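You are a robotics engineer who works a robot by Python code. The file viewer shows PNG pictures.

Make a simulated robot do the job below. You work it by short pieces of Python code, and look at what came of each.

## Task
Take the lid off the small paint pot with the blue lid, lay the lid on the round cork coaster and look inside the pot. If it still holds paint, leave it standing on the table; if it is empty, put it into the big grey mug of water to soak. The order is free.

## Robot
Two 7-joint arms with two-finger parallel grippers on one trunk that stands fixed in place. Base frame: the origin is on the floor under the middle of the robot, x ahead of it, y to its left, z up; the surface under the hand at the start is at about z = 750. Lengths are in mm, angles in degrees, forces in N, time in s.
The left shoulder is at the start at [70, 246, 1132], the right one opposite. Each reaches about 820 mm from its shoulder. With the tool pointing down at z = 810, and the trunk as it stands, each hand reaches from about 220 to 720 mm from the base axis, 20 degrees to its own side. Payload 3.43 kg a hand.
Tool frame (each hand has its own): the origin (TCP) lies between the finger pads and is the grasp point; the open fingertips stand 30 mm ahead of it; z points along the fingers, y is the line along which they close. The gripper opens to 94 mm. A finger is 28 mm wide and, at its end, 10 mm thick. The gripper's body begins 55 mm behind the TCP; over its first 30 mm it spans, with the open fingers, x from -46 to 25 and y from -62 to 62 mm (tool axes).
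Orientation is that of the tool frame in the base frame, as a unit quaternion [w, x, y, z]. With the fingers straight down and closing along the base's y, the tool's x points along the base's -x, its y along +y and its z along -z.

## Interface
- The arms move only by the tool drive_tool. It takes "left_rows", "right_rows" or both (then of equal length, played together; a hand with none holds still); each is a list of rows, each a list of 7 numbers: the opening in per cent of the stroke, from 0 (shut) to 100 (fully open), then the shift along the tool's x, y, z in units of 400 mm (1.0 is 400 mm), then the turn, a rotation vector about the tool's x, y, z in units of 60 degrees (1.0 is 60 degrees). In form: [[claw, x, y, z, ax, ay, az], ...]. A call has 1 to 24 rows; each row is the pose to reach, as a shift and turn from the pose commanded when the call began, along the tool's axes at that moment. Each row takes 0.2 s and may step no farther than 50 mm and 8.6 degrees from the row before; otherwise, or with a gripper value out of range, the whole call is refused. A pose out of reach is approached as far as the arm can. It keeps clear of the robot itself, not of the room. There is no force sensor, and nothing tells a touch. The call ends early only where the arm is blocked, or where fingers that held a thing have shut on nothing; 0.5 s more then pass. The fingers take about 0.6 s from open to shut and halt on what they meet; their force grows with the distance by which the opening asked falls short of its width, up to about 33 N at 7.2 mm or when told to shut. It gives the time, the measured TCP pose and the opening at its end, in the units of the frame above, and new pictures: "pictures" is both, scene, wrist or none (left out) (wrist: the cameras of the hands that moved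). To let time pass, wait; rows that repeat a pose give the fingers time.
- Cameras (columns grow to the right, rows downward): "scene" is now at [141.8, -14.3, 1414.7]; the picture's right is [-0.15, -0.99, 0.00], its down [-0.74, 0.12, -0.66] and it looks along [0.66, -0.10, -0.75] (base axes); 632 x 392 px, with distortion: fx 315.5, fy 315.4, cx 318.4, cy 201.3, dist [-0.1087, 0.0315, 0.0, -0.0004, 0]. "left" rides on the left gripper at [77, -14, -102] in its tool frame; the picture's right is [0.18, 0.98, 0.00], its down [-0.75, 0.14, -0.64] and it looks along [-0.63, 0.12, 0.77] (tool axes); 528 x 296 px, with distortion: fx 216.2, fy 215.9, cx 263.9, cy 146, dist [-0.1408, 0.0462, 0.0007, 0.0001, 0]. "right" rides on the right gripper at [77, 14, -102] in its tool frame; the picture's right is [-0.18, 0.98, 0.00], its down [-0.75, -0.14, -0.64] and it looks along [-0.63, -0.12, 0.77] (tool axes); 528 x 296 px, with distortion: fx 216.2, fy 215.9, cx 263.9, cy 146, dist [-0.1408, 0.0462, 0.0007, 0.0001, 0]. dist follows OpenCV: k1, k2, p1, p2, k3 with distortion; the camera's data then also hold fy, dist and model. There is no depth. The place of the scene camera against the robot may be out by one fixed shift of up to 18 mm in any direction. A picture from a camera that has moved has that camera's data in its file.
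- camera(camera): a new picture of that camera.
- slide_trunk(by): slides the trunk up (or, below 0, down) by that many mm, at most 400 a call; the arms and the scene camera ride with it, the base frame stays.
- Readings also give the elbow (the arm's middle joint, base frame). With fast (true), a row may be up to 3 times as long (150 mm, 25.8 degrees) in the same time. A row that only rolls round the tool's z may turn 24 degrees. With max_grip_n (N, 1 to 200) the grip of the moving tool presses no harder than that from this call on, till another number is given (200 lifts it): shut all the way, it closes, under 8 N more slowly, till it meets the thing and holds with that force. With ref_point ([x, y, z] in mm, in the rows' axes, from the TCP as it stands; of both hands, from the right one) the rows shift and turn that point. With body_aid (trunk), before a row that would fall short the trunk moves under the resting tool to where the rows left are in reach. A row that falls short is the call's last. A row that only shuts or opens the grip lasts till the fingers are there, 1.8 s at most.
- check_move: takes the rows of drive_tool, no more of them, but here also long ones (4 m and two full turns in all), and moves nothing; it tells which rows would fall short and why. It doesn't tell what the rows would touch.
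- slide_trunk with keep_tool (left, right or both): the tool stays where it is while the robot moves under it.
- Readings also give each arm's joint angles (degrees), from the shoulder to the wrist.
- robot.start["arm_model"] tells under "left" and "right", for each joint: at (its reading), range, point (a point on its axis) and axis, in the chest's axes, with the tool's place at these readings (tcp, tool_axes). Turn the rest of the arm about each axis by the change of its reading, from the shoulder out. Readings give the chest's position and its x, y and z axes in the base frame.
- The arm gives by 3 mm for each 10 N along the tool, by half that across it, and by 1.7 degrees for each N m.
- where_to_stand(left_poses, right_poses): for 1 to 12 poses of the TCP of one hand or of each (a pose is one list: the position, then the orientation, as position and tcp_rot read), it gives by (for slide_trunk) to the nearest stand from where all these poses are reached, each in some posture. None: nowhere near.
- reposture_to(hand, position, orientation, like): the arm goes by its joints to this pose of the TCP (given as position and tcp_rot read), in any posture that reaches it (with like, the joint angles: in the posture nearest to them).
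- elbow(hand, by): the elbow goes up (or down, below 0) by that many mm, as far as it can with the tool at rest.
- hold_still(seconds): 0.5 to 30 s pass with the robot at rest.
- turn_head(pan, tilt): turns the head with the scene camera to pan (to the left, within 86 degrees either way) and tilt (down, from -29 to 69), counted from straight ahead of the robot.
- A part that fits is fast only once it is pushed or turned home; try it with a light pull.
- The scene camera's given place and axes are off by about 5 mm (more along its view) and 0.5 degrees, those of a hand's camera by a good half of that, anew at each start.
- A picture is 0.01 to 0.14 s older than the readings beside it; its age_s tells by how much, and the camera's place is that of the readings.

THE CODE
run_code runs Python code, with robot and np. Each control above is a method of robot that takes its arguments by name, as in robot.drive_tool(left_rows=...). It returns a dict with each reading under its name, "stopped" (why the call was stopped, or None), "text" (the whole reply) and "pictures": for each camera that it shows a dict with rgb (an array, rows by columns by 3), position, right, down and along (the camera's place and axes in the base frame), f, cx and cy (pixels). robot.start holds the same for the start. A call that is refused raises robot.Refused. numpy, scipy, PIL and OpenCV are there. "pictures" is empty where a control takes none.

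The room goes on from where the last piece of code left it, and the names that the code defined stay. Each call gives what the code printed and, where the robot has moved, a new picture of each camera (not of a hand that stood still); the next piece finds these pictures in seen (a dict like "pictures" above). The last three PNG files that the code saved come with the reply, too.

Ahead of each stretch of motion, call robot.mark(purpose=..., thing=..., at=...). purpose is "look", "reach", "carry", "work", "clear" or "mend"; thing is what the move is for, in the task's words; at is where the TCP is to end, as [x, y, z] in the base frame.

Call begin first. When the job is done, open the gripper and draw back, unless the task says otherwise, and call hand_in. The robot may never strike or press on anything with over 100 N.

Request:
begin()

```text
The code runs in /workdir/runs/start0.
time_s: 0.0
left_position: [466.7, 290.1, 1153.9]
left_tcp_rot: [0.0, -0.001, 1.0, 0.0]
left_gripper_width: 94.1
left_joint angles: [169.6, 28.4, 15.2, 98.9, -1.9, -95.0, 46.5]
left_elbow: [144.0, 378.4, 1383.3]
right_position: [558.4, -185.5, 1114.6]
right_tcp_rot: [0.0, 0.0, 1.0, 0.0]
right_gripper_width: 93.8
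right_joint angles: [151.3, 0.4, 10.3, 78.3, 20.0, -87.4, 36.0]
right_elbow: [235.7, -239.0, 1371.8]
trunk travel left (down, up): [-712.0, 128.0]
chest position: [-0.3, -0.6, 1132.5]
chest axes: [[1.0, -0.0002, -0.0001], [0.0002, 1.0, -0.0001], [0.0001, 0.0001, 1.0]]
head pan, tilt: [-8.9, 48.4]
at 0 s; pictures: scene, right, left
```

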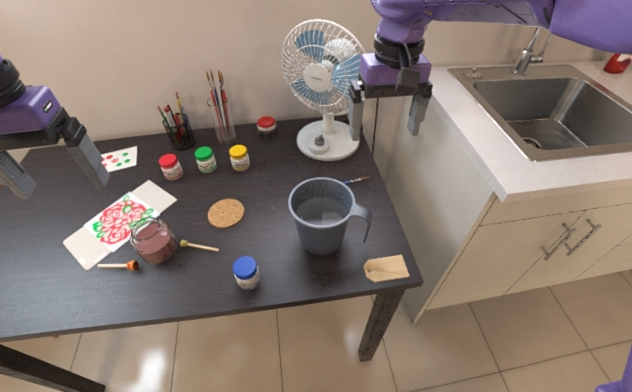

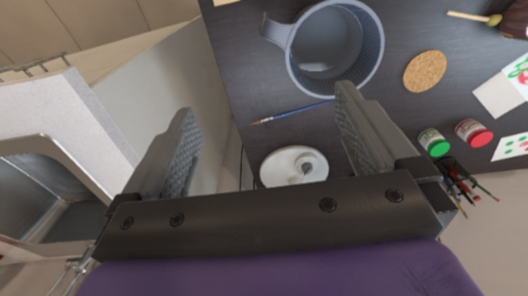

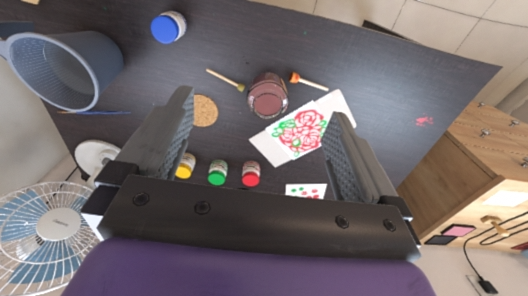

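```python
import cv2, json
from PIL import Image
s=robot.start
print(s.keys())
for k,p in s['pictures'].items():
    print(k,{a:(b if a!='rgb' else b.shape) for a,b in p.items()})
print(s['arm_model'])
def up(p,name,box=None,k=3):
    im=Image.fromarray(p['rgb'])
    if box: im=im.crop(box)
    im=im.resize((im.width*k,im.height*k),Image.LANCZOS); im.save(name)
up(s['pictures']['scene'],'a.png',(120,130,430,310),5)
up(s['pictures']['left'],'b.png',(0,0,330,200),4)
up(s['pictures']['right'],'c.png',(200,0,528,200),4)
```

```text
dict_keys(['stopped', 'text', 'time_s', 'left_position', 'left_tcp_rot', 'left_gripper_width', 'left_joint angles', 'left_elbow', 'right_position', 'right_tcp_rot', 'right_gripper_width', 'right_joint angles', 'right_elbow', 'trunk travel left (down, up)', 'chest position', 'chest axes', 'head pan, tilt', 'pictures', 'arm_model'])
scene {'position': array([ 141.8,  -14.3, 1414.7]), 'right': array([-1.547e-01, -9.880e-01,  1.000e-04]), 'down': array([-0.7393,  0.1157, -0.6634]), 'along': array([ 0.6554, -0.1027, -0.7483]), 'f': 315.5, 'cx': 318.4, 'cy': 201.3, 'fy': 315.4, 'dist': array([-0.1087,  0.0315,  0.    , -0.0004,  0.    ]), 'model': 'radial', 'age_s': 0.113, 'rgb': (392, 632, 3)}
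right {'position': array([ 481.1, -172.1, 1216.6]), 'right': array([ 1.847e-01,  9.828e-01, -4.000e-04]), 'down': array([ 0.7528, -0.1413,  0.643 ]), 'along': array([ 0.6318, -0.119 , -0.7659]), 'f': 216.2, 'cx': 263.9, 'cy': 146.0, 'fy': 215.9, 'dist': array([-1.408e-01,  4.620e-02,  7.000e-04,  1.000e-04,  0.000e+00]), 'model': 'radial', 'age_s': 0.121, 'rgb': (296, 528, 3)}
left {'position': array([ 389.2,  275.3, 1256.3]), 'right': array([-1.837e-01,  9.830e-01,  1.000e-04]), 'down': array([0.7532, 0.1407, 0.6426]), 'along': array([ 0.6316,  0.1182, -0.7662]), 'f': 216.2, 'cx': 263.9, 'cy': 146.0, 'fy': 215.9, 'dist': array([-1.408e-01,  4.620e-02,  7.000e-04,  1.000e-04,  0.000e+00]), 'model': 'radial', 'age_s': 0.111, 'rgb': (296, 528, 3)}
{'left': {'at': [169.6, 28.39, 15.18, 98.89, -1.88, -94.98, 46.45], 'range': [[-66.0, 170.0], [-23.0, 147.0], [-147.0, 147.0], [2.0, 144.0], [-164.0, 164.0], [-164.0, 164.0], [-172.0, 172.0]], 'point': [[69.8, 177.0, 0.1], [69.8, 246.2, 0.1], [83.6, 287.5, 75.3], [144.6, 377.0, 249.1], [253.8, 357.7, 254.5], [466.6, 289.2, 212.4], [466.6, 289.2, 157.4]], 'axis': [[0.0, -1.0, -0.0001], [-0.9836, 0.0, 0.1804], [-0.1587, -0.4754, -0.8653], [0.1747, 0.8491, -0.4985], [-0.9355, 0.301, 0.1848], [-0.6279, -0.5966, 0.4999], [-0.0003, -0.0002, 1.0]], 'slides': [False, False, False, False, False, False, False], 'tcp': [466.7, 289.2, 22.4], 'tool_axes': [[-1.0, 0.0002, -0.0003], [0.0002, 1.0, 0.0002], [0.0003, 0.0002, -1.0]]}, 'right': {'at': [151.26, 0.4, 10.34, 78.27, 20.02, -87.4, 36.03], 'range': [[-66.0, 170.0], [-23.0, 147.0], [-147.0, 147.0], [2.0, 144.0], [-164.0, 164.0], [-164.0, 164.0], [-172.0, 172.0]], 'point': [[69.8, -177.2, 0.1], [69.8, -246.4, 0.1], [111.6, -247.0, 76.2], [234.6, -243.1, 239.9], [344.3, -225.7, 237.9], [558.8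, -186.1, 173.3], [558.8, -186.1, 118.3]], 'axis': [[0.0, -1.0, -0.0001], [0.8768, 0.0, -0.4808], [0.4808, -0.0071, 0.8768], [-0.154, 0.9837, 0.0924], [0.9429, 0.1743, -0.2838], [0.5094, -0.7003, -0.5], [0.0004, 0.0001, -1.0]], 'slides': [False, False, False, False, False, False, False], 'tcp': [558.8, -186.1, -16.7], 'tool_axes': [[-1.0, 0.0002, -0.0004], [0.0002, 1.0, 0.0001], [0.0004, 0.0001, -1.0]]}}
at 0 s; pictures: a.png, b.png, c.png
```

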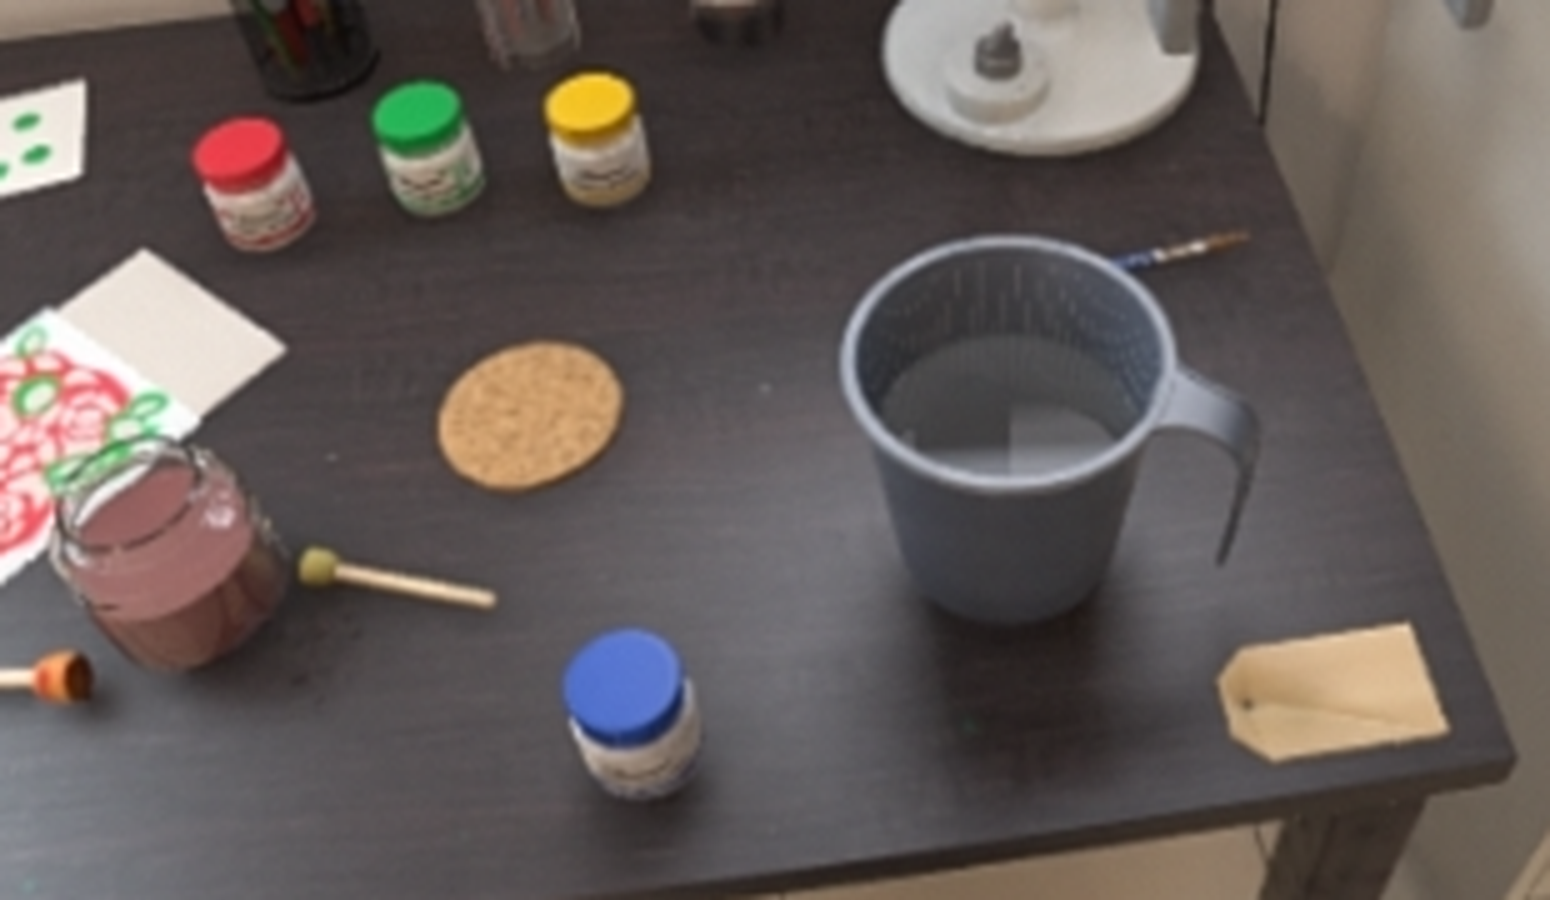

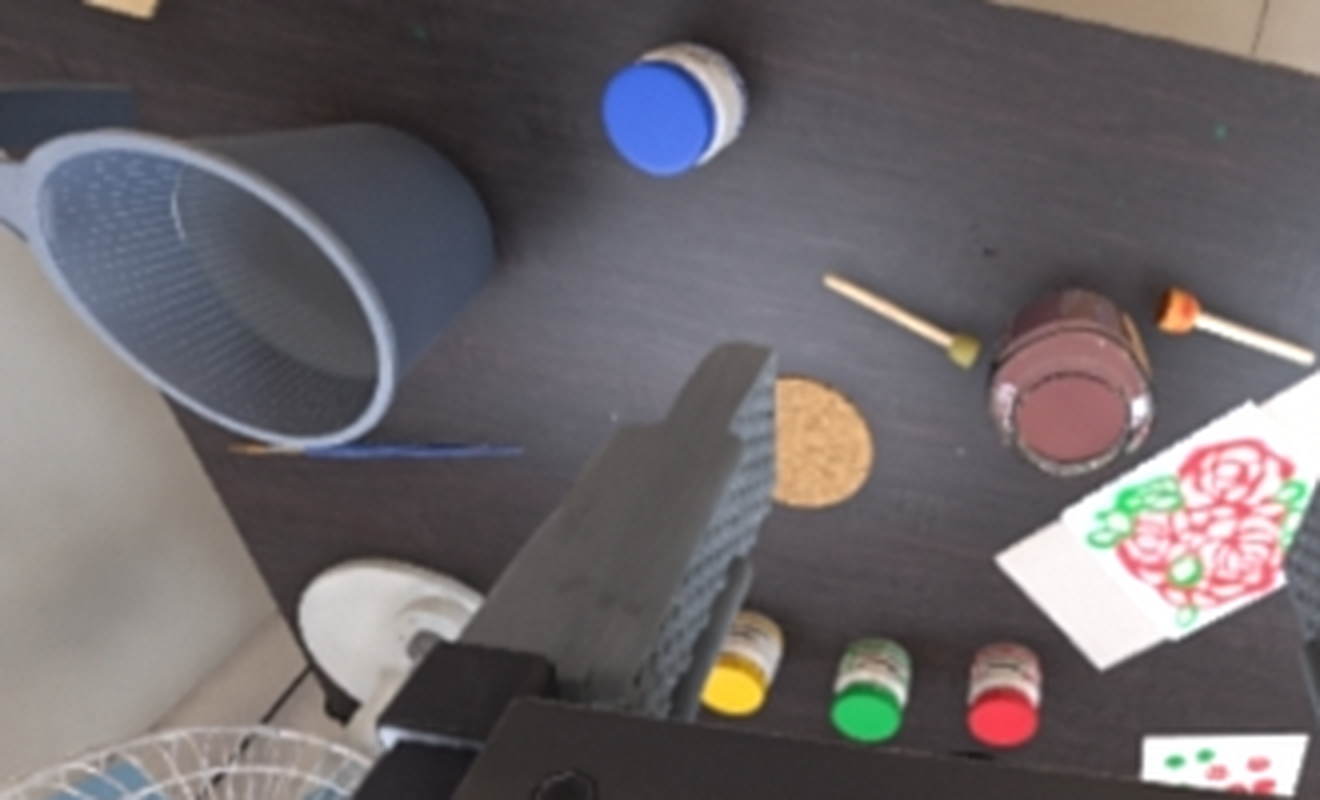

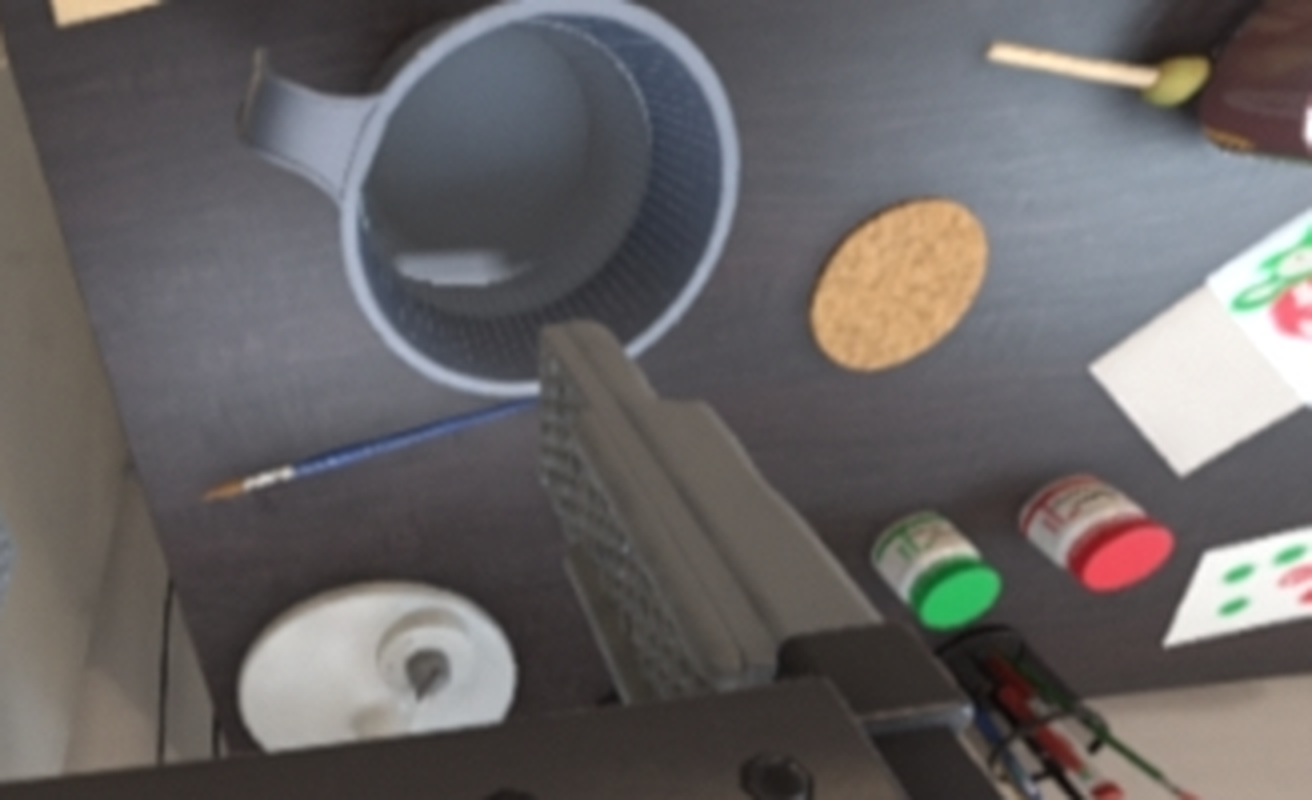

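```python
from scipy.spatial.transform import Rotation as Rot
from scipy.optimize import least_squares
np.set_printoptions(precision=2,suppress=True)
def Kd(p): return np.array([[p['f'],0,p['cx']],[0,p['fy'],p['cy']],[0,0,1.]]), np.array(p['dist'],float)
def Rc(p): return np.array([p['right'],p['down'],p['along']],float)
def ray(p,u,v):
    K,d=Kd(p)
    x=cv2.undistortPointsIter(np.array([[[u,v]]],float),K,d,None,None,(3,100,1e-9))[0,0]
    r=Rc(p).T@np.array([x[0],x[1],1]); return np.array(p['position'],float), r/np.linalg.norm(r)
def proj(p,P):
    K,d=Kd(p); P=np.atleast_2d(np.array(P,float))
    c=(P-p['position'])@Rc(p).T
    return cv2.projectPoints(c,np.zeros(3),np.zeros(3),K,d)[0][:,0]
def onz(p,u,v,z):
    o,r=ray(p,u,v); return o+r*(z-o[2])/r[2]
def tri(obs):
    A=np.zeros((3,3));b=np.zeros(3);rs=[]
    for p,u,v in obs:
        o,r=ray(p,u,v);M=np.eye(3)-np.outer(r,r);A+=M;b+=M@o;rs.append((o,M))
    X=np.linalg.solve(A,b); return X,[round(float(np.linalg.norm(M@(X-o))),1) for o,M in rs]
S0,L0,R0=[s['pictures'][k] for k in('scene','left','right')]
a=lambda x,y:(S0,120+(x+.5)/5-.5,130+(y+.5)/5-.5)
b=lambda x,y:(L0,(x+.5)/4-.5,(y+.5)/4-.5)
c=lambda x,y:(R0,200+(x+.5)/4-.5,(y+.5)/4-.5)
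print('blue lid',tri([a(623,680),b(655,119)]))
print('green lid',tri([a(418,112),b(866,717),c(957,597)]))
print('red lid',tri([a(240,148),b(1003,721),c(1127,557)]))
print('coaster',tri([a(531,415),b(808,441),c(899,284)]))
print('stick tip',tri([a(495,601),b(825,279),c(990,51)]))
print('brush tip',tri([a(1250,235),b(230,450),c(203,498)]))
print('paper corner',tri([a(286,349),b(996,556),c(1089,368)]))
print('paper corner',tri([a(145,249),b(1102,669),c(1183,476)]))
print('paper corner LR',tri([b(1102,669),c(1183,476)]),tri([b(996,556),c(1089,368)]))
print('speck',tri([a(766,387),b(614,416)]))
```

```text
blue lid (array([505.89,  94.29, 809.71]), [4.9, 4.9])
green lid (array([908.84, 219.2 , 817.28]), [6.5, 3.7, 3.4])
red lid (array([890.22, 322.47, 820.22]), [7.1, 4.6, 3.1])
coaster (array([709.92, 158.57, 756.23]), [9.6, 6.2, 4.4])
stick tip (array([591.23, 169.37, 760.47]), [6.5, 4.5, 3.5])
brush tip (array([ 782.49, -265.54,  760.85]), [5.5, 2.4, 3.3])
paper corner (array([782.53, 299.04, 757.75]), [6.4, 4.3, 2.5])
paper corner (array([879.02, 399.43, 761.14]), [6.8, 4.6, 2.7])
paper corner LR (array([879.7 , 404.48, 758.57]), [0.6, 0.6]) (array([782.37, 303.16, 755.04]), [0.3, 0.3])
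speck (array([721.6 ,  24.32, 745.  ]), [4.3, 4.3])
at 0 s; pictures: none, as the robot has not moved
```

```python
pts=[[a(418,112),b(866,717),c(957,597)],[a(240,148),b(1003,721),c(1127,557)],[a(495,601),b(825,279),c(990,51)],
[a(1250,235),b(230,450),c(203,498)],[a(286,349),b(996,556),c(1089,368)],[a(145,249),b(1102,669),c(1183,476)],[a(531,415),c(899,284)],[a(766,387),b(614,416)],[a(623,680),b(655,119)],[a(590,101),b(733,690)],[a(318,567),b(963,351),c(1178,82)],[a(968,727),b(421,34)],[a(332,457),b(961,452)]]
def adj(p,x):
    q=dict(p); q['position']=np.array(p['position'])+x[:3]; R=Rot.from_rotvec(np.radians(x[3:6])).as_matrix()
    for k in('right','down','along'): q[k]=R@np.array(p[k])
    return q
def res(x,pr=False):
    cams={id(S0):adj(S0,x[:6]),id(L0):adj(L0,x[6:12]),id(R0):adj(R0,x[12:18])}
    r=[]
    for o in pts:
        oo=[(cams[id(p)],u,v) for p,u,v in o]
        X,e=tri(oo)
        if pr: print(X,e)
        for p,u,v in oo: r+=list((proj(p,X)[0]-[u,v])/0.4)
    r+=list(x[:3]/10)+list(x[3:6]/.4)+list(x[6:9]/2)+list(x[9:12]/.25)+list(x[12:15]/2)+list(x[15:18]/.25)
    return np.array(r)
f=least_squares(res,np.zeros(18)); print(f.x.reshape(3,6)); res(f.x,True)
xs=f.x[:6]
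S1=adj(S0,xs);L1=adj(L0,f.x[6:12]);R1=adj(R0,f.x[12:18])
up(S0,'a.png',(222,245,272,300),18); up(L0,'b.png',(140,0,195,55),18)
```

```text
[[-6.18  5.81 -0.05  0.14  0.06 -0.04]
 [-0.64 -0.47  0.62 -0.07  0.03 -0.03]
 [ 0.89  0.23 -0.62 -0.05 -0.05 -0.03]]
[908.62 221.41 815.65] [0.1, 0.4, 0.3]
[890.98 325.48 817.76] [0.7, 0.4, 0.3]
[590.49 172.   757.63] [0.4, 0.8, 0.4]
[ 779.62 -263.14  761.67] [0.5, 0.2, 0.3]
[783.   302.19 754.68] [0.4, 0.5, 0.3]
[880.59 403.37 757.55] [0.5, 0.3, 0.2]
[705.25 156.68 760.97] [0.5, 0.5]
[710.55  29.75 754.74] [0.5, 0.5]
[499.6   98.32 816.18] [0.5, 0.5]
[902.55 118.19 813.35] [0.7, 0.7]
[618.93 259.76 766.16] [1.2, 0.9, 0.4]
[489.04 -50.4  753.04] [0.1, 0.1]
[698.86 266.22 753.98] [0.0, 0.0]
at 0 s; pictures: a.png, b.png
```

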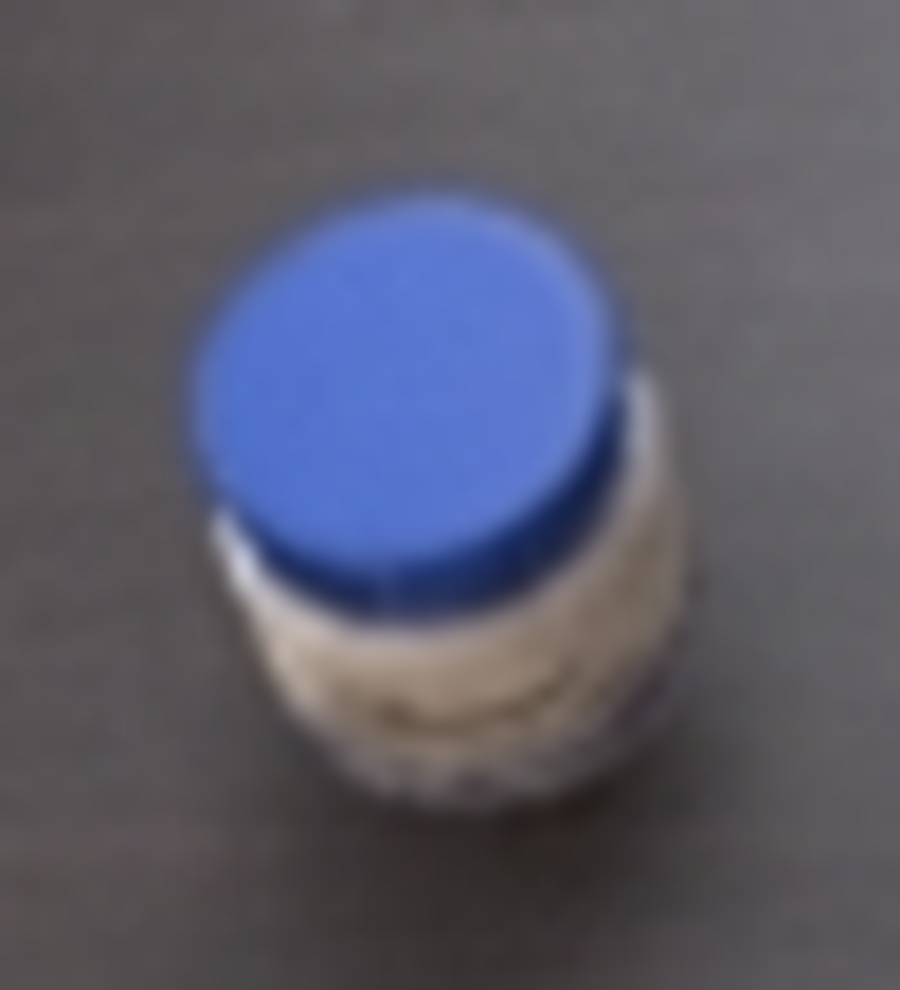

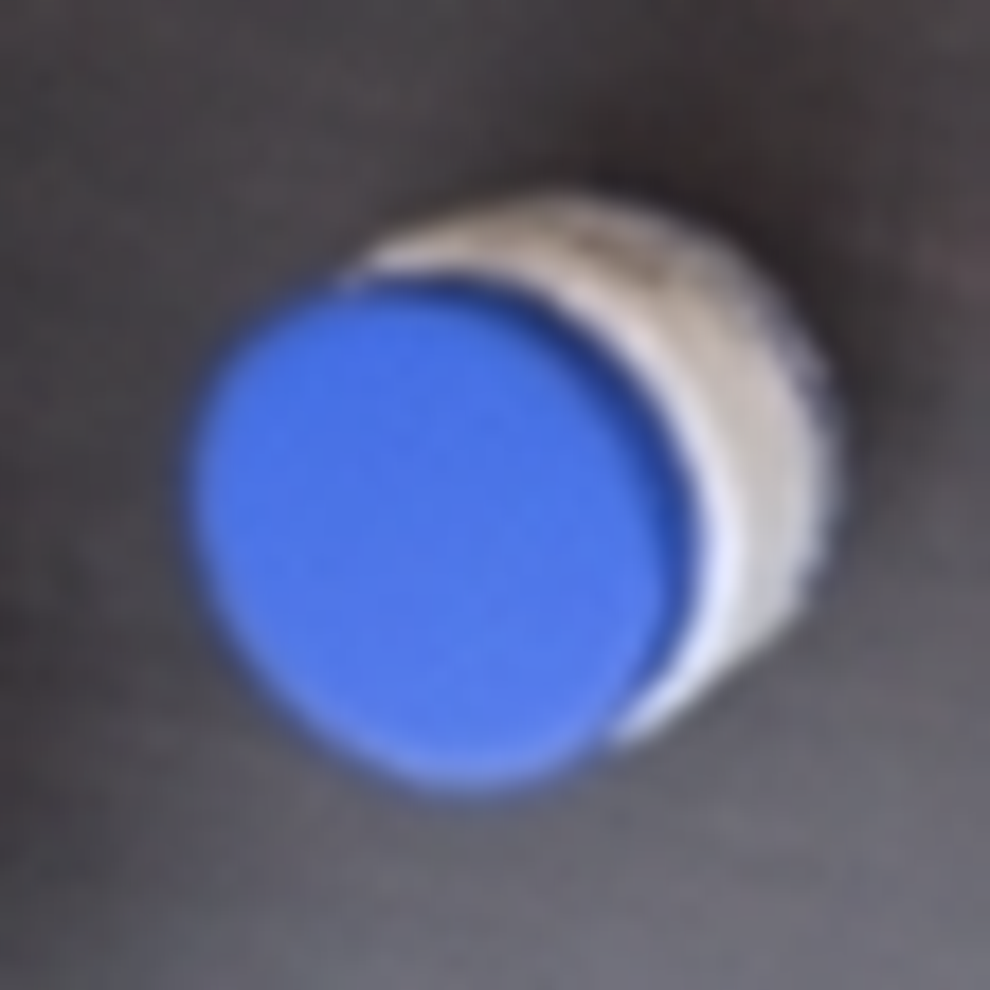

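```python
def circ(c,r,n=90):
    t=np.linspace(0,2*np.pi,n); return np.c_[c[0]+r*np.cos(t),c[1]+r*np.sin(t),np.full(n,c[2])]
def overlay(p,name,box,k,curves):
    im=Image.fromarray(p['rgb']).crop(box); im=np.array(im.resize((im.width*k,im.height*k),Image.BICUBIC))
    for C in curves:
        uv=(proj(p,C)-box[:2]+.5)*k-.5
        cv2.polylines(im,[np.round(uv).astype(np.int32)],False,(255,255,0),1)
    Image.fromarray(im).save(name)
def fitcirc(obs,x0,fixz=None):
    def r(x):
        z=x[2] if fixz is None else fixz
        return [np.linalg.norm(onz(p,u,v,z)[:2]-x[:2])-x[3] for p,u,v in obs]+[1e-3*(x[2]-x0[2])]
    f=least_squares(r,x0); return f.x,np.round(f.fun,1)
def Z(p,box,k): return lambda x,y:(p,box[0]+(x+.5)/k-.5,box[1]+(y+.5)/k-.5)
A=Z(S1,(222,245),18);B=Z(L1,(140,0),18)
print('lid',fitcirc([A(192,400),A(250,275),A(430,190),A(560,240),A(615,350),A(560,480),A(380,568),A(240,515),B(187,490),B(240,340),B(400,285),B(570,370),B(668,580),B(600,745),B(460,797),B(280,700)],[500,98,815,25]))
print('base',fitcirc([A(330,760),A(460,810),A(600,760),A(680,660),B(570,188),B(720,240),B(820,370),B(842,480)],[500,98,754,27],754))
a1=Z(S1,(120,130),5);b1=Z(L1,(0,0),4);c1=Z(R1,(200,0),4)
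print('mug',fitcirc([a1(840,365),a1(1010,235),a1(1175,360),a1(1010,492),a1(885,450),a1(890,275),a1(1130,272),c1(740,165),c1(341,230),c1(500,395),c1(680,308),c1(690,50),c1(400,345),c1(440,45),b1(100,130),b1(397,350),b1(310,448),b1(290,200),b1(150,385),b1(50,275)],[600,-80,900,65]))
print('coaster',fitcirc([a1(437,425),a1(545,340),a1(625,400),a1(510,491),a1(595,458),a1(470,365),c1(810,315),c1(935,198),c1(989,250),c1(865,371),c1(850,230),c1(950,335),b1(873,450),b1(815,507),b1(800,377)],[705,156,757,45]))
print('mugbase',fitcirc([a1(920,590),a1(1010,625),a1(1090,595),b1(370,123),b1(450,165),b1(495,250)],[600,-80,754,45],754))
print('water',fitcirc([a1(1000,335),a1(900,380),a1(1100,362),c1(652,150),c1(600,55),c1(490,318),c1(605,265),b1(175,200),b1(230,305),b1(340,375)],[600,-80,840,55]))
```

```text
lid (array([500.09,  98.62, 817.03,  25.69]), array([-0.4, -0.6,  0.5, -0.3, -0.1, -0.6,  0. , -0.5,  0.2,  0.4,  0.3,
        0.3,  0.5,  0. ,  0.5, -0.3,  0. ]))
base (array([499.15,  99.26, 754.  ,  25.52]), array([ 0. , -0.5, -1. ,  0.1,  1.4,  0.1, -0.3,  0.2,  0. ]))
mug (array([594.31, -85.84, 891.04,  74.76]), array([-0.2,  1.6, -0.8,  1. ,  0.1, -0.8,  2.1,  0.2, -0. , -0.7, -2.9,
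       -1.7, -3.8, -1.7,  0.7,  2.3,  0.2,  1.4,  3.4, -0.5, -0. ]))
coaster (array([708.55, 156.97, 760.46,  51.79]), array([-0.6,  0.8, -0.9,  1.8, -0.5,  1.8, -0.7, -0.7, -1.5, -0.6,  2.2,
        1.2, -0.5, -1.1, -0.7,  0. ]))
mugbase (array([594.98, -87.08, 754.  ,  55.5 ]), array([ 1.1, -0.1, -0.3,  0.8, -1.5, -0.1,  0. ]))
water (array([595.4 , -86.51, 834.96,  62.01]), array([-0.1, -0.4,  0.8,  1.5, -1.8, -0.1,  0.7,  1.2, -1.2, -0.6, -0. ]))
at 0 s; pictures: none, as the robot has not moved
```

```python
print([onz(*a1(x,y),754) for x,y in[(600,875),(1000,828),(1400,772),(1510,755)]])
print([onz(*b1(x,y),754) for x,y in[(1000,3),(1310,72)]])
print('jar',tri([a1(128,497),b1(1070,422)]))
up(S0,'a.png',(330,0,470,150),7); up(S0,'b.png',(0,40,130,210),6)
print(proj(S1,[R0['position'],s['right_position'],L0['position'],s['left_position']]))
```

```text
[array([440.42, 120.4 , 754.  ]), array([436.28, -57.07, 754.  ]), array([ 433.19, -242.54,  754.  ]), array([ 432.53, -296.17,  754.  ])]
[array([430.26, 252.81, 754.  ]), array([430.39, 417.73, 754.  ])]
jar (array([614.36, 323.87, 842.42]), [0.3, 0.3])
[[403.91  87.94]
 [384.3  120.37]
 [-39.3  146.13]
 [ 51.9  172.75]]
at 0 s; pictures: a.png, b.png
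```

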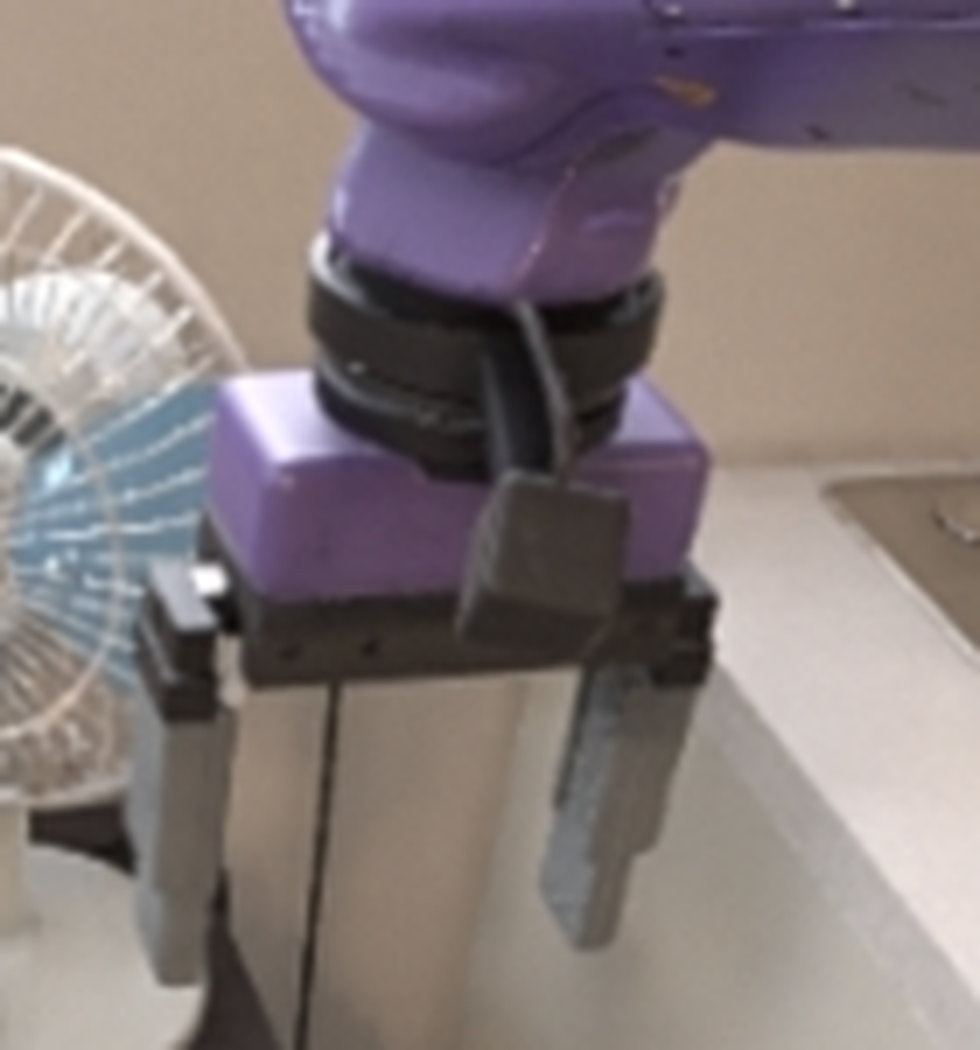

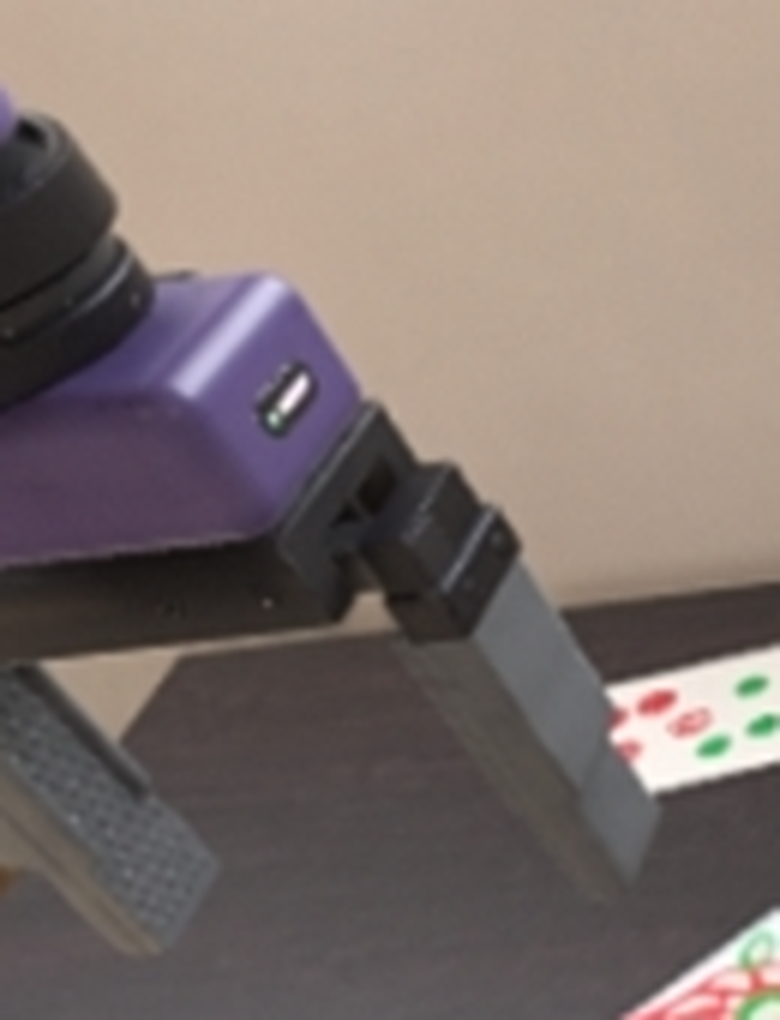

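```python
from scipy.spatial.transform import Slerp
AM=s['arm_model']
def fk(h,q,chest=np.array([0,0,1132.]),allp=False):
    m=AM[h]; R=np.eye(3); t=np.zeros(3); P=[]
    for i in range(7):
        p=np.array(m['point'][i]); ax=np.array(m['axis'][i]); ax/=np.linalg.norm(ax)
        P.append(R@p+t+chest)
        Ri=Rot.from_rotvec(ax*np.radians(q[i]-m['at'][i])).as_matrix()
        t=t+R@(p-Ri@p); R=R@Ri
    pos=R@np.array(m['tcp'])+t+chest; Rt=R@np.array(m['tool_axes']).T
    return (pos,Rt,np.array(P)) if allp else (pos,Rt)
def ik(h,pos,Rt,q0,chest=np.array([0,0,1132.]),w=0.02):
    lo,hi=np.array(AM[h]['range']).T; q0=np.clip(q0,lo+.01,hi-.01)
    def r(q):
        p,R=fk(h,q,chest); return np.r_[p-pos,np.degrees(Rot.from_matrix(R@Rt.T).as_rotvec())*3,w*(q-q0)]
    f=least_squares(r,q0,bounds=(lo,hi)); return f.x,np.linalg.norm(f.fun[:6])
def q2R(q): return Rot.from_quat([q[1],q[2],q[3],q[0]]).as_matrix()
def R2q(R): x=Rot.from_matrix(R).as_quat(); return [float(x[3]),float(x[0]),float(x[1]),float(x[2])]
def Rz(d): return Rot.from_euler('z',d,degrees=True).as_matrix()
def Ry(d): return Rot.from_euler('y',d,degrees=True).as_matrix()
D0=np.diag([-1.,1,-1])
def down(yaw): return Rz(yaw)@D0
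def side(th,psi,roll=0):
    th=np.radians(th); z=np.array([np.cos(th),0,-np.sin(th)]); x=np.array([np.sin(th),0,np.cos(th)])
    return Rz(psi)@np.c_[x,np.cross(z,x),z]@Rz(roll)
cur={h:(np.array(s[h+'_position'],float),q2R(s[h+'_tcp_rot'])) for h in('left','right')}
def torows(h,poses,base=None):
    p0,R0_=base or cur[h]; rows=[]
    for g,p,R in poses:
        rv=np.degrees(Rot.from_matrix(R0_.T@R).as_rotvec())
        rows.append([float(g)]+[float(v) for v in R0_.T@(np.array(p)-p0)/400]+[float(v) for v in rv/60])
    return rows
pot=np.array([500,98.6]); TZ=754
rng=np.random.default_rng(0)
for roll in(0,180):
  for psi in (0,15):
    R=side(12,psi,roll); p=np.r_[pot,778]-16*R[:,2]
    q,e=ik('right',p,R,np.array(s['right_joint angles'])); print(roll,psi,q,round(e,1),fk('right',q,allp=True)[2][3])
    for i in range(6):
        lo,hi=np.array(AM['right']['range']).T
        q,e=ik('right',p,R,rng.uniform(lo,hi))
        if e<1: print('    ',q,fk('right',q,allp=True)[2][3])
for yaw in(0,-100,-200):
    q,e=ik('left',np.r_[pot,835],down(yaw),np.array(s['left_joint angles'])+[0,0,0,0,0,0,yaw]);print(yaw,q,e)
for lean in (0,4,8,12):
  for c_ in ([708,157],[698,158]):
    print(lean,c_,robot.where_to_stand(left_poses=[c_+[792]+R2q(Rz(-8)@Ry(-lean)@down(8))])['text'])
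```

```text
0 0 [  83.04  -23.     37.27   79.72 -123.45 -109.45   -2.92] 0.0 [ 324.47 -116.76 1077.21]
     [  55.9    -2.49   68.48   79.71 -164.   -110.06  -31.7 ] [ 302.19 -206.28  961.62]
     [ 55.53  -2.33  68.9   79.71 -55.54 109.9   76.92] [ 301.27 -206.96  960.22]
     [ 12.26  -4.45 116.44  79.72 -88.96  74.98  63.86] [ 143.5  -197.46  854.88]
0 15 [ 91.15 -23.    29.67  88.93 -16.41  97.77 120.6 ] 0.0 [ 330.99 -119.77 1111.55]
     [ 30.58  10.89  97.01  88.9  152.33 -73.1  -68.46] [ 220.32 -272.16  884.4 ]
180 0 [ 83.08 -23.    37.28  79.74 -13.93 109.4  -73.42] 0.1 [ 324.51 -116.75 1077.41]
     [ 33.83   1.21  92.7   79.7  164.   -95.73 125.1 ] [ 232.39 -222.89  891.91]
     [  48.23   -0.09   76.96   79.73  -62.5   106.   -107.28] [ 281.2  -217.06  934.3 ]
     [ 33.82   1.21  92.7   79.7  164.   -95.73 125.1 ] [ 232.38 -222.87  891.91]
180 15 [ 91.18 -23.    29.67  88.94 -16.4   97.75 -59.38] 0.1 [ 331.   -119.77 1111.67]
     [ 91.17 -23.    29.67  88.94 -16.41  97.76 -59.38] [ 331.   -119.77 1111.66]
     [ 91.16 -23.    29.67  88.93 -16.42  97.78 -59.41] [ 330.99 -119.77 1111.59]
     [  47.19   10.35   79.19   88.93  -60.47   85.09 -101.94] [ 278.75 -269.73  930.92]
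     [  38.6    11.27   88.42   88.93  -64.76   79.14 -105.89] [ 249.87 -273.92  905.17]
     [  -6.76   -9.42  138.11   88.93  -84.24   33.49 -121.59] [  58.44 -179.48  849.14]
     [  71.11   -0.36   53.11   88.93 -164.    -97.68  153.78] [ 337.77 -220.86 1021.56]
0 [125.92  -2.25  21.89  94.8  -17.41 -42.11  49.37] 0.012673734403724444
-100 [125.91  -2.25  21.89  94.78 -17.4  -42.13 -50.64] 0.012663056233815972
-200 [ 125.9    -2.26   21.9    94.76  -17.4   -42.13 -150.63] 0.012658413887963875
0 [708, 157] by: None
0 [698, 158] by: None
4 [708, 157] by: None
4 [698, 158] by: None
8 [708, 157] by: None
8 [698, 158] by: None
12 [708, 157] by: None
12 [698, 158] by: None
at 0 s; pictures: scene
```

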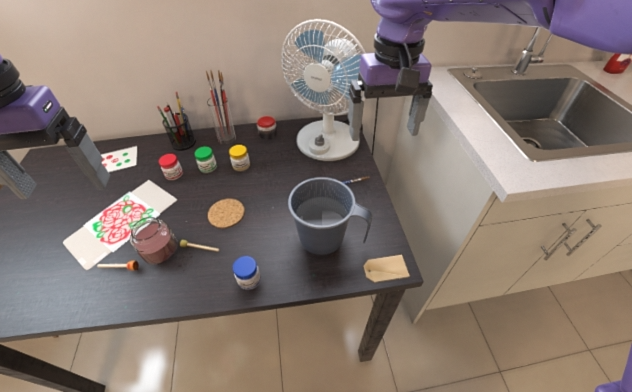

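```python
for dz in (0,-60,-140):
  for lean in (0,4,8,12,16,20):
    R=Rz(-8)@Ry(-lean)@down(8); p=np.array([703,157,763])-30*R[:,2]
    q,e=ik('left',p,R,np.array([100,-5,20,40,-17,-60,49.]),np.array([0,0,1132.+dz]));print(dz,lean,q,round(e,1))
for lean in (0,8,12,16,20,25):
    R=Rz(-8)@Ry(-lean)@down(8); p=np.array([703,157,763])-30*R[:,2]
    print(lean,robot.check_move(left_rows=torows('left',[(100,[500,98,900],down(0)),(100,p+[0,0,40],R),(100,p,R)]))['text'])
    print(robot.where_to_stand(left_poses=[list(p)+R2q(R)])['text'])
```

```text
0 0 [ 81.59  -5.09  27.72  10.95  -7.41 -79.37  33.23] 20.4
0 4 [ 81.39  -5.06  27.93  10.98  -8.54 -77.17  32.51] 10.3
0 8 [ 81.84  -4.72  27.73  12.41  -9.63 -74.15  31.86] 0.4
0 12 [ 92.31   0.1   25.27  34.82 -15.99 -57.54  32.69] 0.0
0 16 [ 96.71   1.77  23.61  44.73 -20.86 -47.13  33.42] 0.0
0 20 [ 99.89   2.46  21.55  52.05 -25.38 -37.87  34.65] 0.0
-60 0 [ 86.97  -5.02  29.96  10.97  -5.11 -88.6   36.72] 12.7
-60 4 [ 86.94  -4.96  29.98  11.18  -6.09 -86.42  35.95] 2.5
-60 8 [ 97.07   0.01  27.3   32.7  -11.01 -70.75  35.55] 0.0
-60 12 [102.25   2.27  25.82  43.97 -15.71 -59.74  35.37] 0.0
-60 16 [105.9    3.6   24.34  52.11 -20.19 -50.32  35.69] 0.0
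-60 20 [108.83   4.2   22.5   58.7  -24.49 -41.53  36.51] 0.0
-140 0 [ 94.15  -4.83  32.88  11.01  -2.09 -99.53  41.37] 8.5
-140 4 [ 99.16  -2.14  30.74  21.67  -3.75 -91.17  40.21] 0.0
-140 8 [107.14   1.75  28.5   38.46  -8.56 -77.07  38.74] 0.0
-140 12 [111.78   3.85  27.25  48.35 -13.01 -66.85  38.02] 0.0
-140 16 [115.33   5.29  26.02  56.07 -17.35 -57.79  37.86] 0.0
-140 20 [118.29   6.16  24.55  62.54 -21.6  -49.29  38.16] 0.0
0 left hand would fall short: row 2, 3 (row 2: the arm is stretched; short by 23.0 mm and 0.0 degrees; no clear posture reaches the last pose from here; it does with the tool turned by [0.0, -30.0, 0.0] degrees about the base axes; with body_aid the robot looks for a place from which the rows are in reach)
by: None
8 every row is in reach
by: None
12 every row is in reach
by: -200.0
16 every row is in reach
by: -100.0
20 every row is in reach
by: -100.0
25 every row is in reach
by: -100.0
at 0 s; pictures: scene
```

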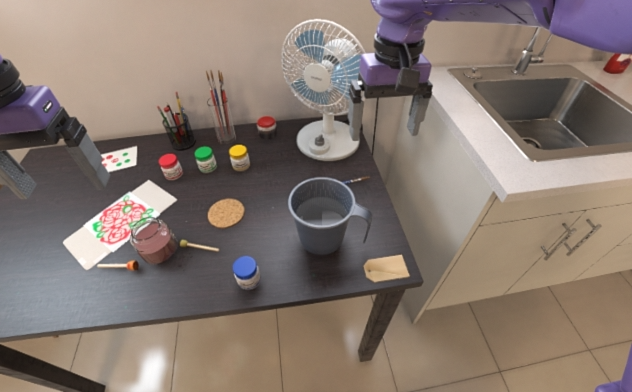

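```python
def simpath(h,poses,q0,dz=0,every=3):
    q=np.array(q0,float); ch=np.array([0,0,1132.+dz])
    for i,(g,p,R) in enumerate(poses):
        qn,e=ik(h,np.array(p),R,q,ch); d=np.abs(qn-q).max(); q=qn
        if i%every==every-1 or e>1 or d>20: print(i,np.round(p),np.round(q),round(e,1),round(d),np.round(fk(h,q,ch,True)[2][3]))
def sm(t): return t*t*(3-2*t)
def rpath(sgn,dz,n=24):
    p0=cur['right'][0]+[0,0,dz]; R=side(12,0); p1=np.r_[pot,778]-100*R[:,2]+[0,0,10]
    out=[]
    for i in range(1,n+1):
        t=i/n
        Rt=Ry(-78*t)@down(sgn*180*t)
        w0=p0-190*cur['right'][1][:,2]; w1=p1-190*R[:,2]
        out.append((100,p0+(p1-p0)*np.array([t,t,t**1.6]),Rt))
    return out
for dz in(0,-100):
  for sgn in(1,-1):
    print('dz',dz,'sgn',sgn); simpath('right',rpath(sgn,dz),s['right_joint angles'],dz)
for sgn in(1,-1): print(robot.check_move(right_rows=torows('right',rpath(sgn,0)))['text'])
```

```text
dz 0 sgn 1
2 [ 539. -150. 1104.] [159.   2.  17.  93.   7. -68.  16.] 0.0 6 [ 201. -247. 1392.]
5 [ 519. -114. 1081.] [163.   1.  22. 105.  -8. -50.   1.] 0.0 6 [ 179. -242. 1402.]
8 [ 500.  -79. 1051.] [167.  -5.  26. 115. -23. -32.  -8.] 0.0 6 [ 161. -208. 1406.]
11 [ 480.  -43. 1014.] [170. -17.  31. 122. -55. -17.   6.] 0.0 20 [ 142. -145. 1395.]
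12 [ 474.  -32. 1000.] [170. -21.  34. 123. -75. -17.  23.] 0.0 20 [ 140. -127. 1388.]
14 [461.  -8. 970.] [164. -23.  40. 124. -98. -33.  42.] 0.0 10 [ 165. -116. 1374.]
17 [441.  28. 922.] [ 142.  -23.   45.  121. -101.  -69.   39.] 0.0 13 [ 244. -114. 1323.]
20 [422.  63. 868.] [ 113.  -23.   45.  111. -102. -106.   27.] 0.0 12 [ 315. -114. 1215.]
23 [402.  99. 809.] [  84.  -23.   43.   94. -110. -132.   10.] 0.0 10 [ 325. -115. 1084.]
dz 0 sgn -1
2 [ 539. -150. 1104.] [161.  -8.   9.  93.  22. -68.  51.] 0.0 6 [ 191. -201. 1393.]
5 [ 519. -114. 1081.] [169. -18.  10. 105.  28. -49.  65.] 0.0 6 [ 151. -152. 1395.]
8 [ 500.  -79. 1051.] [170. -12.  23. 115.  -6. -29. 112.] 0.0 18 [ 145. -175. 1404.]
10 [ 487.  -55. 1027.] [170. -15.  29. 120. -35. -20. 156.] 0.0 24 [ 143. -160. 1400.]
11 [ 480.  -43. 1014.] [170. -18.  30. 121. -42. -16. 172.] 6.1 16 [ 142. -141. 1393.]
12 [ 474.  -32. 1000.] [170. -23.  30. 120. -33. -12. 172.] 18.8 8 [ 140. -120. 1384.]
13 [467. -20. 986.] [170. -23.  30. 122. -28.  -8. 172.] 33.6 5 [ 140. -120. 1384.]
14 [461.  -8. 970.] [170. -23.  31. 123. -23.  -3. 172.] 49.1 5 [ 140. -119. 1384.]
15 [454.   4. 955.] [158. -23.  42. 124.  57.  44.  80.] 0.1 92 [ 188. -115. 1363.]
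17 [441.  28. 922.] [142. -23.  45. 121.  41.  69.  91.] 0.0 13 [ 244. -114. 1323.]
20 [422.  63. 868.] [113. -23.  45. 111.  11. 106.  96.] 0.0 12 [ 315. -114. 1215.]
23 [402.  99. 809.] [ 84. -23.  43.  94. -27. 132.  94.] 0.0 13 [ 325. -115. 1084.]
dz -100 sgn 1
2 [ 539. -150. 1007.] [159.   2.  17.  92.   7. -69.  16.] 0.0 6 [ 200. -247. 1292.]
5 [ 519. -114.  992.] [164.   2.  23. 104.  -7. -52.   2.] 0.0 6 [ 176. -244. 1303.]
8 [500. -79. 972.] [168.  -3.  27. 114. -22. -36.  -8.] 0.0 5 [ 154. -218. 1309.]
11 [480. -43. 947.] [170.  -9.  34. 121. -52. -27.   3.] 0.0 13 [ 143. -186. 1307.]
14 [461.  -8. 918.] [170. -18.  41. 125. -85. -31.  25.] 0.0 8 [ 139. -140. 1294.]
17 [441.  28. 885.] [161. -23.  49. 124. -95. -53.  29.] 0.0 11 [ 172. -113. 1270.]
20 [422.  63. 848.] [136. -23.  53. 118. -95. -92.  22.] 0.0 13 [ 261. -112. 1205.]
23 [402.  99. 809.] [ 107.  -23.   52.  108.  -96. -130.   11.] 0.0 12 [ 322. -112. 1088.]
dz -100 sgn -1
2 [ 539. -150. 1007.] [161.  -8.   9.  92.  22. -68.  51.] 0.0 6 [ 190. -202. 1293.]
5 [ 519. -114.  992.] [170. -18.  10. 104.  28. -51.  66.] 0.0 6 [ 147. -154. 1297.]
8 [500. -79. 972.] [170.  -6.  25. 114. -14. -34. 120.] 0.0 18 [ 146. -202. 1309.]
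10 [487. -55. 956.] [170.  -7.  31. 119. -39. -28. 160.] 0.0 21 [ 144. -195. 1309.]
11 [480. -43. 947.] [170. -10.  32. 120. -42. -26. 172.] 7.5 12 [ 144. -181. 1306.]
12 [474. -32. 937.] [170. -14.  32. 118. -35. -22. 172.] 22.3 8 [ 143. -161. 1301.]
13 [467. -20. 928.] [170. -18.  31. 118. -28. -17. 172.] 35.8 7 [ 142. -141. 1294.]
14 [461.  -8. 918.] [170. -22.  30. 118. -21. -10. 172.] 47.5 7 [ 141. -123. 1286.]
15 [454.   4. 907.] [170. -23.  31. 121. -16.  -3. 172.] 57.7 8 [ 140. -119. 1284.]
16 [448.  16. 896.] [167. -23.  46. 125.  65.  42.  83.] 0.1 89 [ 148. -114. 1279.]
17 [441.  28. 885.] [161. -23.  49. 124.  57.  53.  91.] 0.0 11 [ 172. -113. 1270.]
20 [422.  63. 848.] [136. -23.  53. 118.  31.  92. 102.] 0.0 13 [ 261. -112. 1205.]
23 [402.  99. 809.] [107. -23.  52. 108. -10. 130.  97.] 0.0 15 [ 322. -112. 1088.]
every row is in reach
right hand would fall short: row 12, 13, 14, 15, 16, 17, 18, 19, 20, 21, 22, 23, 24 (row 12: joint 1, 7 at its end (1 is at the shoulder); short by 7.0 mm and 3.0 degrees; another posture of the arm reaches the last pose; with body_aid the robot looks for a place from which the rows are in reach)
at 0 s; pictures: scene
```

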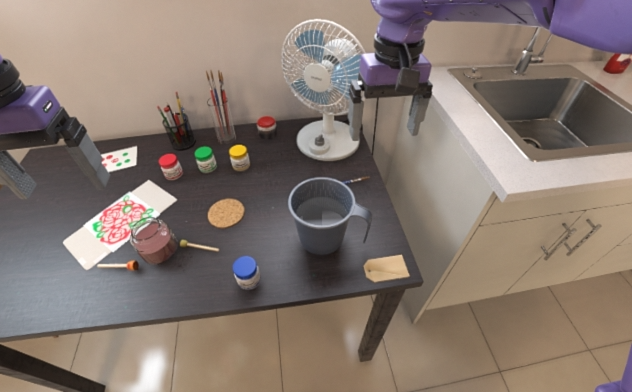

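```python
def upd(r,pr=True):
    global last
    last=r
    for h in('left','right'):
        if h+'_position' in r:
            cur[h]=(np.array(r[h+'_position'],float),q2R(r[h+'_tcp_rot']))
            if pr: print(h,r[h+'_position'],r[h+'_tcp_rot'],'w',r[h+'_gripper_width'],r[h+'_joint angles'],r[h+'_elbow'])
    if pr: print('stopped',r['stopped'],'t',r['time_s'],'chest',r.get('chest position'))
def torows(h,poses,base=None):
    p0,R0_=base or cur[h]; rows=[]; prev=np.zeros(3)
    for g,p,R in poses:
        rv=np.degrees(Rot.from_matrix(R0_.T@R).as_rotvec()); n=np.linalg.norm(rv)
        if n>1e-6:
            alt=rv/n*(n-360)
            if np.linalg.norm(alt-prev)<np.linalg.norm(rv-prev): rv=alt
        prev=rv
        rows.append([float(g)]+[float(v) for v in R0_.T@(np.array(p)-p0)/400]+[float(v) for v in rv/60])
    return rows
RS=side(12,0)
robot.mark(purpose='reach',thing='small paint pot with the blue lid',at=[484,99,781])
upd(robot.slide_trunk(by=-100))
n=24
pr0=cur['right'][0]; pr1=np.r_[pot,778]-72*RS[:,2]+[0,0,12]
pl0=cur['left'][0]; pl1=np.r_[pot,885]
RP=[(100,pr0+(pr1-pr0)*np.array([1-(1-t)**1.4,1-(1-t)**1.3,t**1.8]),Ry(-78*t)@down(180*t)) for t in np.arange(1,n+1)/n]
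LP=[(100-20*t,pl0+(pl1-pl0)*np.array([t,t,t**1.3]),down(-195*t)) for t in np.arange(1,n+1)/n]
for g,p,R in RP[::2]+RP[-1:]:
    C=np.array([p+R@np.array([x,y,z]) for x,y,z in[(a_,b_,30) for a_ in(-14,14) for b_ in(-57,57)]+[(a_,b_,-55) for a_ in(-46,25) for b_ in(-62,62)]])
    print(np.round(p),'lowest',np.round(C[C[:,2].argmin()]),'mugdist',np.round(np.linalg.norm(C[:,:2]-[595,-86],axis=1).min()))
print(robot.check_move(left_rows=torows('left',LP),right_rows=torows('right',RP))['text'])
```

```text
left [466.8, 289.6, 1054.6] [0.0, -0.001, 1.0, 0.0] w 94.1 [169.6, 28.4, 15.2, 99.0, -2.0, -95.0, 46.5] [147.5, 374.8, 1280.2]
right [559.2, -186.1, 1015.9] [0.0, 0.0, 1.0, 0.0] w 93.8 [151.2, 0.3, 10.2, 78.2, 20.1, -87.4, 35.9] [233.7, -244.2, 1272.1]
stopped None t 1.9 chest [0.4, -0.3, 1033.7]
[ 552. -171. 1015.] lowest [ 532. -116.  984.] mugdist 19.0
[ 537. -141. 1011.] lowest [508. -93. 975.] mugdist 53.0
[ 523. -112. 1003.] lowest [487. -75. 962.] mugdist 49.0
[510. -83. 993.] lowest [472. -60. 944.] mugdist 32.0
[497. -56. 980.] lowest [461. -47. 925.] mugdist 39.0
[485. -30. 964.] lowest [455. -36. 906.] mugdist 60.0
[473.  -5. 946.] lowest [450.   2. 885.] mugdist 95.0
[462.  19. 925.] lowest [447.  10. 862.] mugdist 135.0
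[453.  41. 903.] lowest [447.  18. 841.] mugdist 161.0
[444.  62. 877.] lowest [449.  25. 823.] mugdist 165.0
[437.  80. 850.] lowest [452.  32. 807.] mugdist 172.0
[431.  94. 821.] lowest [364.  39. 783.] mugdist 180.0
[430.  99. 805.] lowest [366. 161. 771.] mugdist 184.0
every row is in reach
at 2 s; pictures: scene, right, left
```

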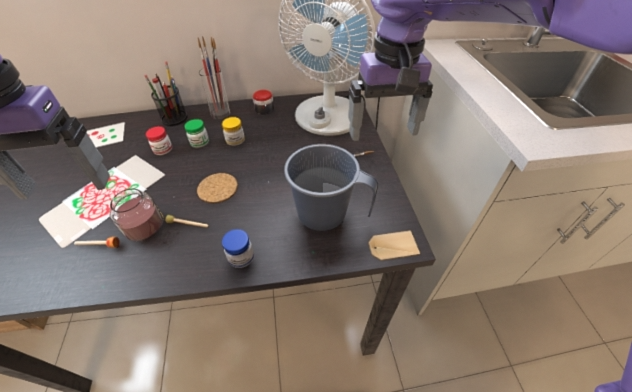

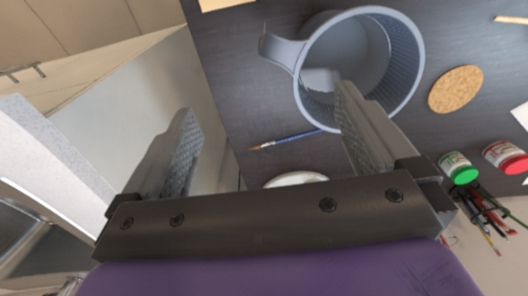

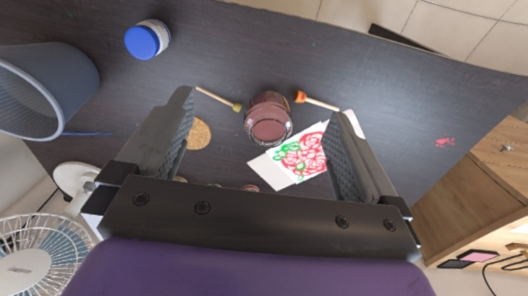

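```python
from scipy.spatial import cKDTree
P2=dict(seen)
def box(x,y,z,d=4):
    g=[np.linspace(a_,b_,max(2,int(abs(b_-a_)/d)+1)) for a_,b_ in(x,y,z)]
    G=np.stack(np.meshgrid(*g,indexing='ij'),-1); m=np.ones(G.shape[:3],bool); m[1:-1,1:-1,1:-1]=False
    return G[m]
def hand(h,g):
    w=g*.47; cy=14 if h=='right' else -14
    parts=[box((-14,14),(sg*w,sg*(w+10)),(5,30)) for sg in(1,-1)]+[box((-14,14),(sg*w,sg*(w+15)),(-55,5)) for sg in(1,-1)]
    parts+=[box((-46,25),(-max(52,w+15),max(52,w+15)),(-110,-55)),box((-42,42),(-42,42),(-220,-110),6),box((66,104),(cy-17,cy+17),(-130,-92)),box((40,80),(cy-12,cy+8),(-145,-118))]
    return np.vstack(parts)
def gap(l,r):
    A_=hand('left',l[0])@l[2].T+l[1]; B_=hand('right',r[0])@r[2].T+r[1]
    return cKDTree(A_).query(B_)[0].min()
ts=np.arange(1,n+1)/n
LP=[(100-20*t,pl0+(pl1-pl0)*np.array([t,t**2.2,t**2]),down(-195*t)) for t in ts]
print([round(gap(l,r)) for l,r in zip(LP[10:],RP[10:])])
gp=np.r_[pot,778]-16*RS[:,2]
print([round(gap((55,np.r_[pot,834],down(y)),(58,gp,RS))) for y in range(-210,130,15)])
print(robot.check_move(left_rows=torows('left',LP),right_rows=torows('right',RP))['text'])
```

```text
[193, 172, 145, 121, 105, 97, 72, 50, 32, 21, 32, 44, 43, 45]
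[6, 7, 9, 7, 6, 7, 6, 7, 14, 7, 6, 7, 6, 7, 9, 7, 6, 7, 6, 7, 14, 7, 6]
every row is in reach
at 2 s; pictures: scene
```

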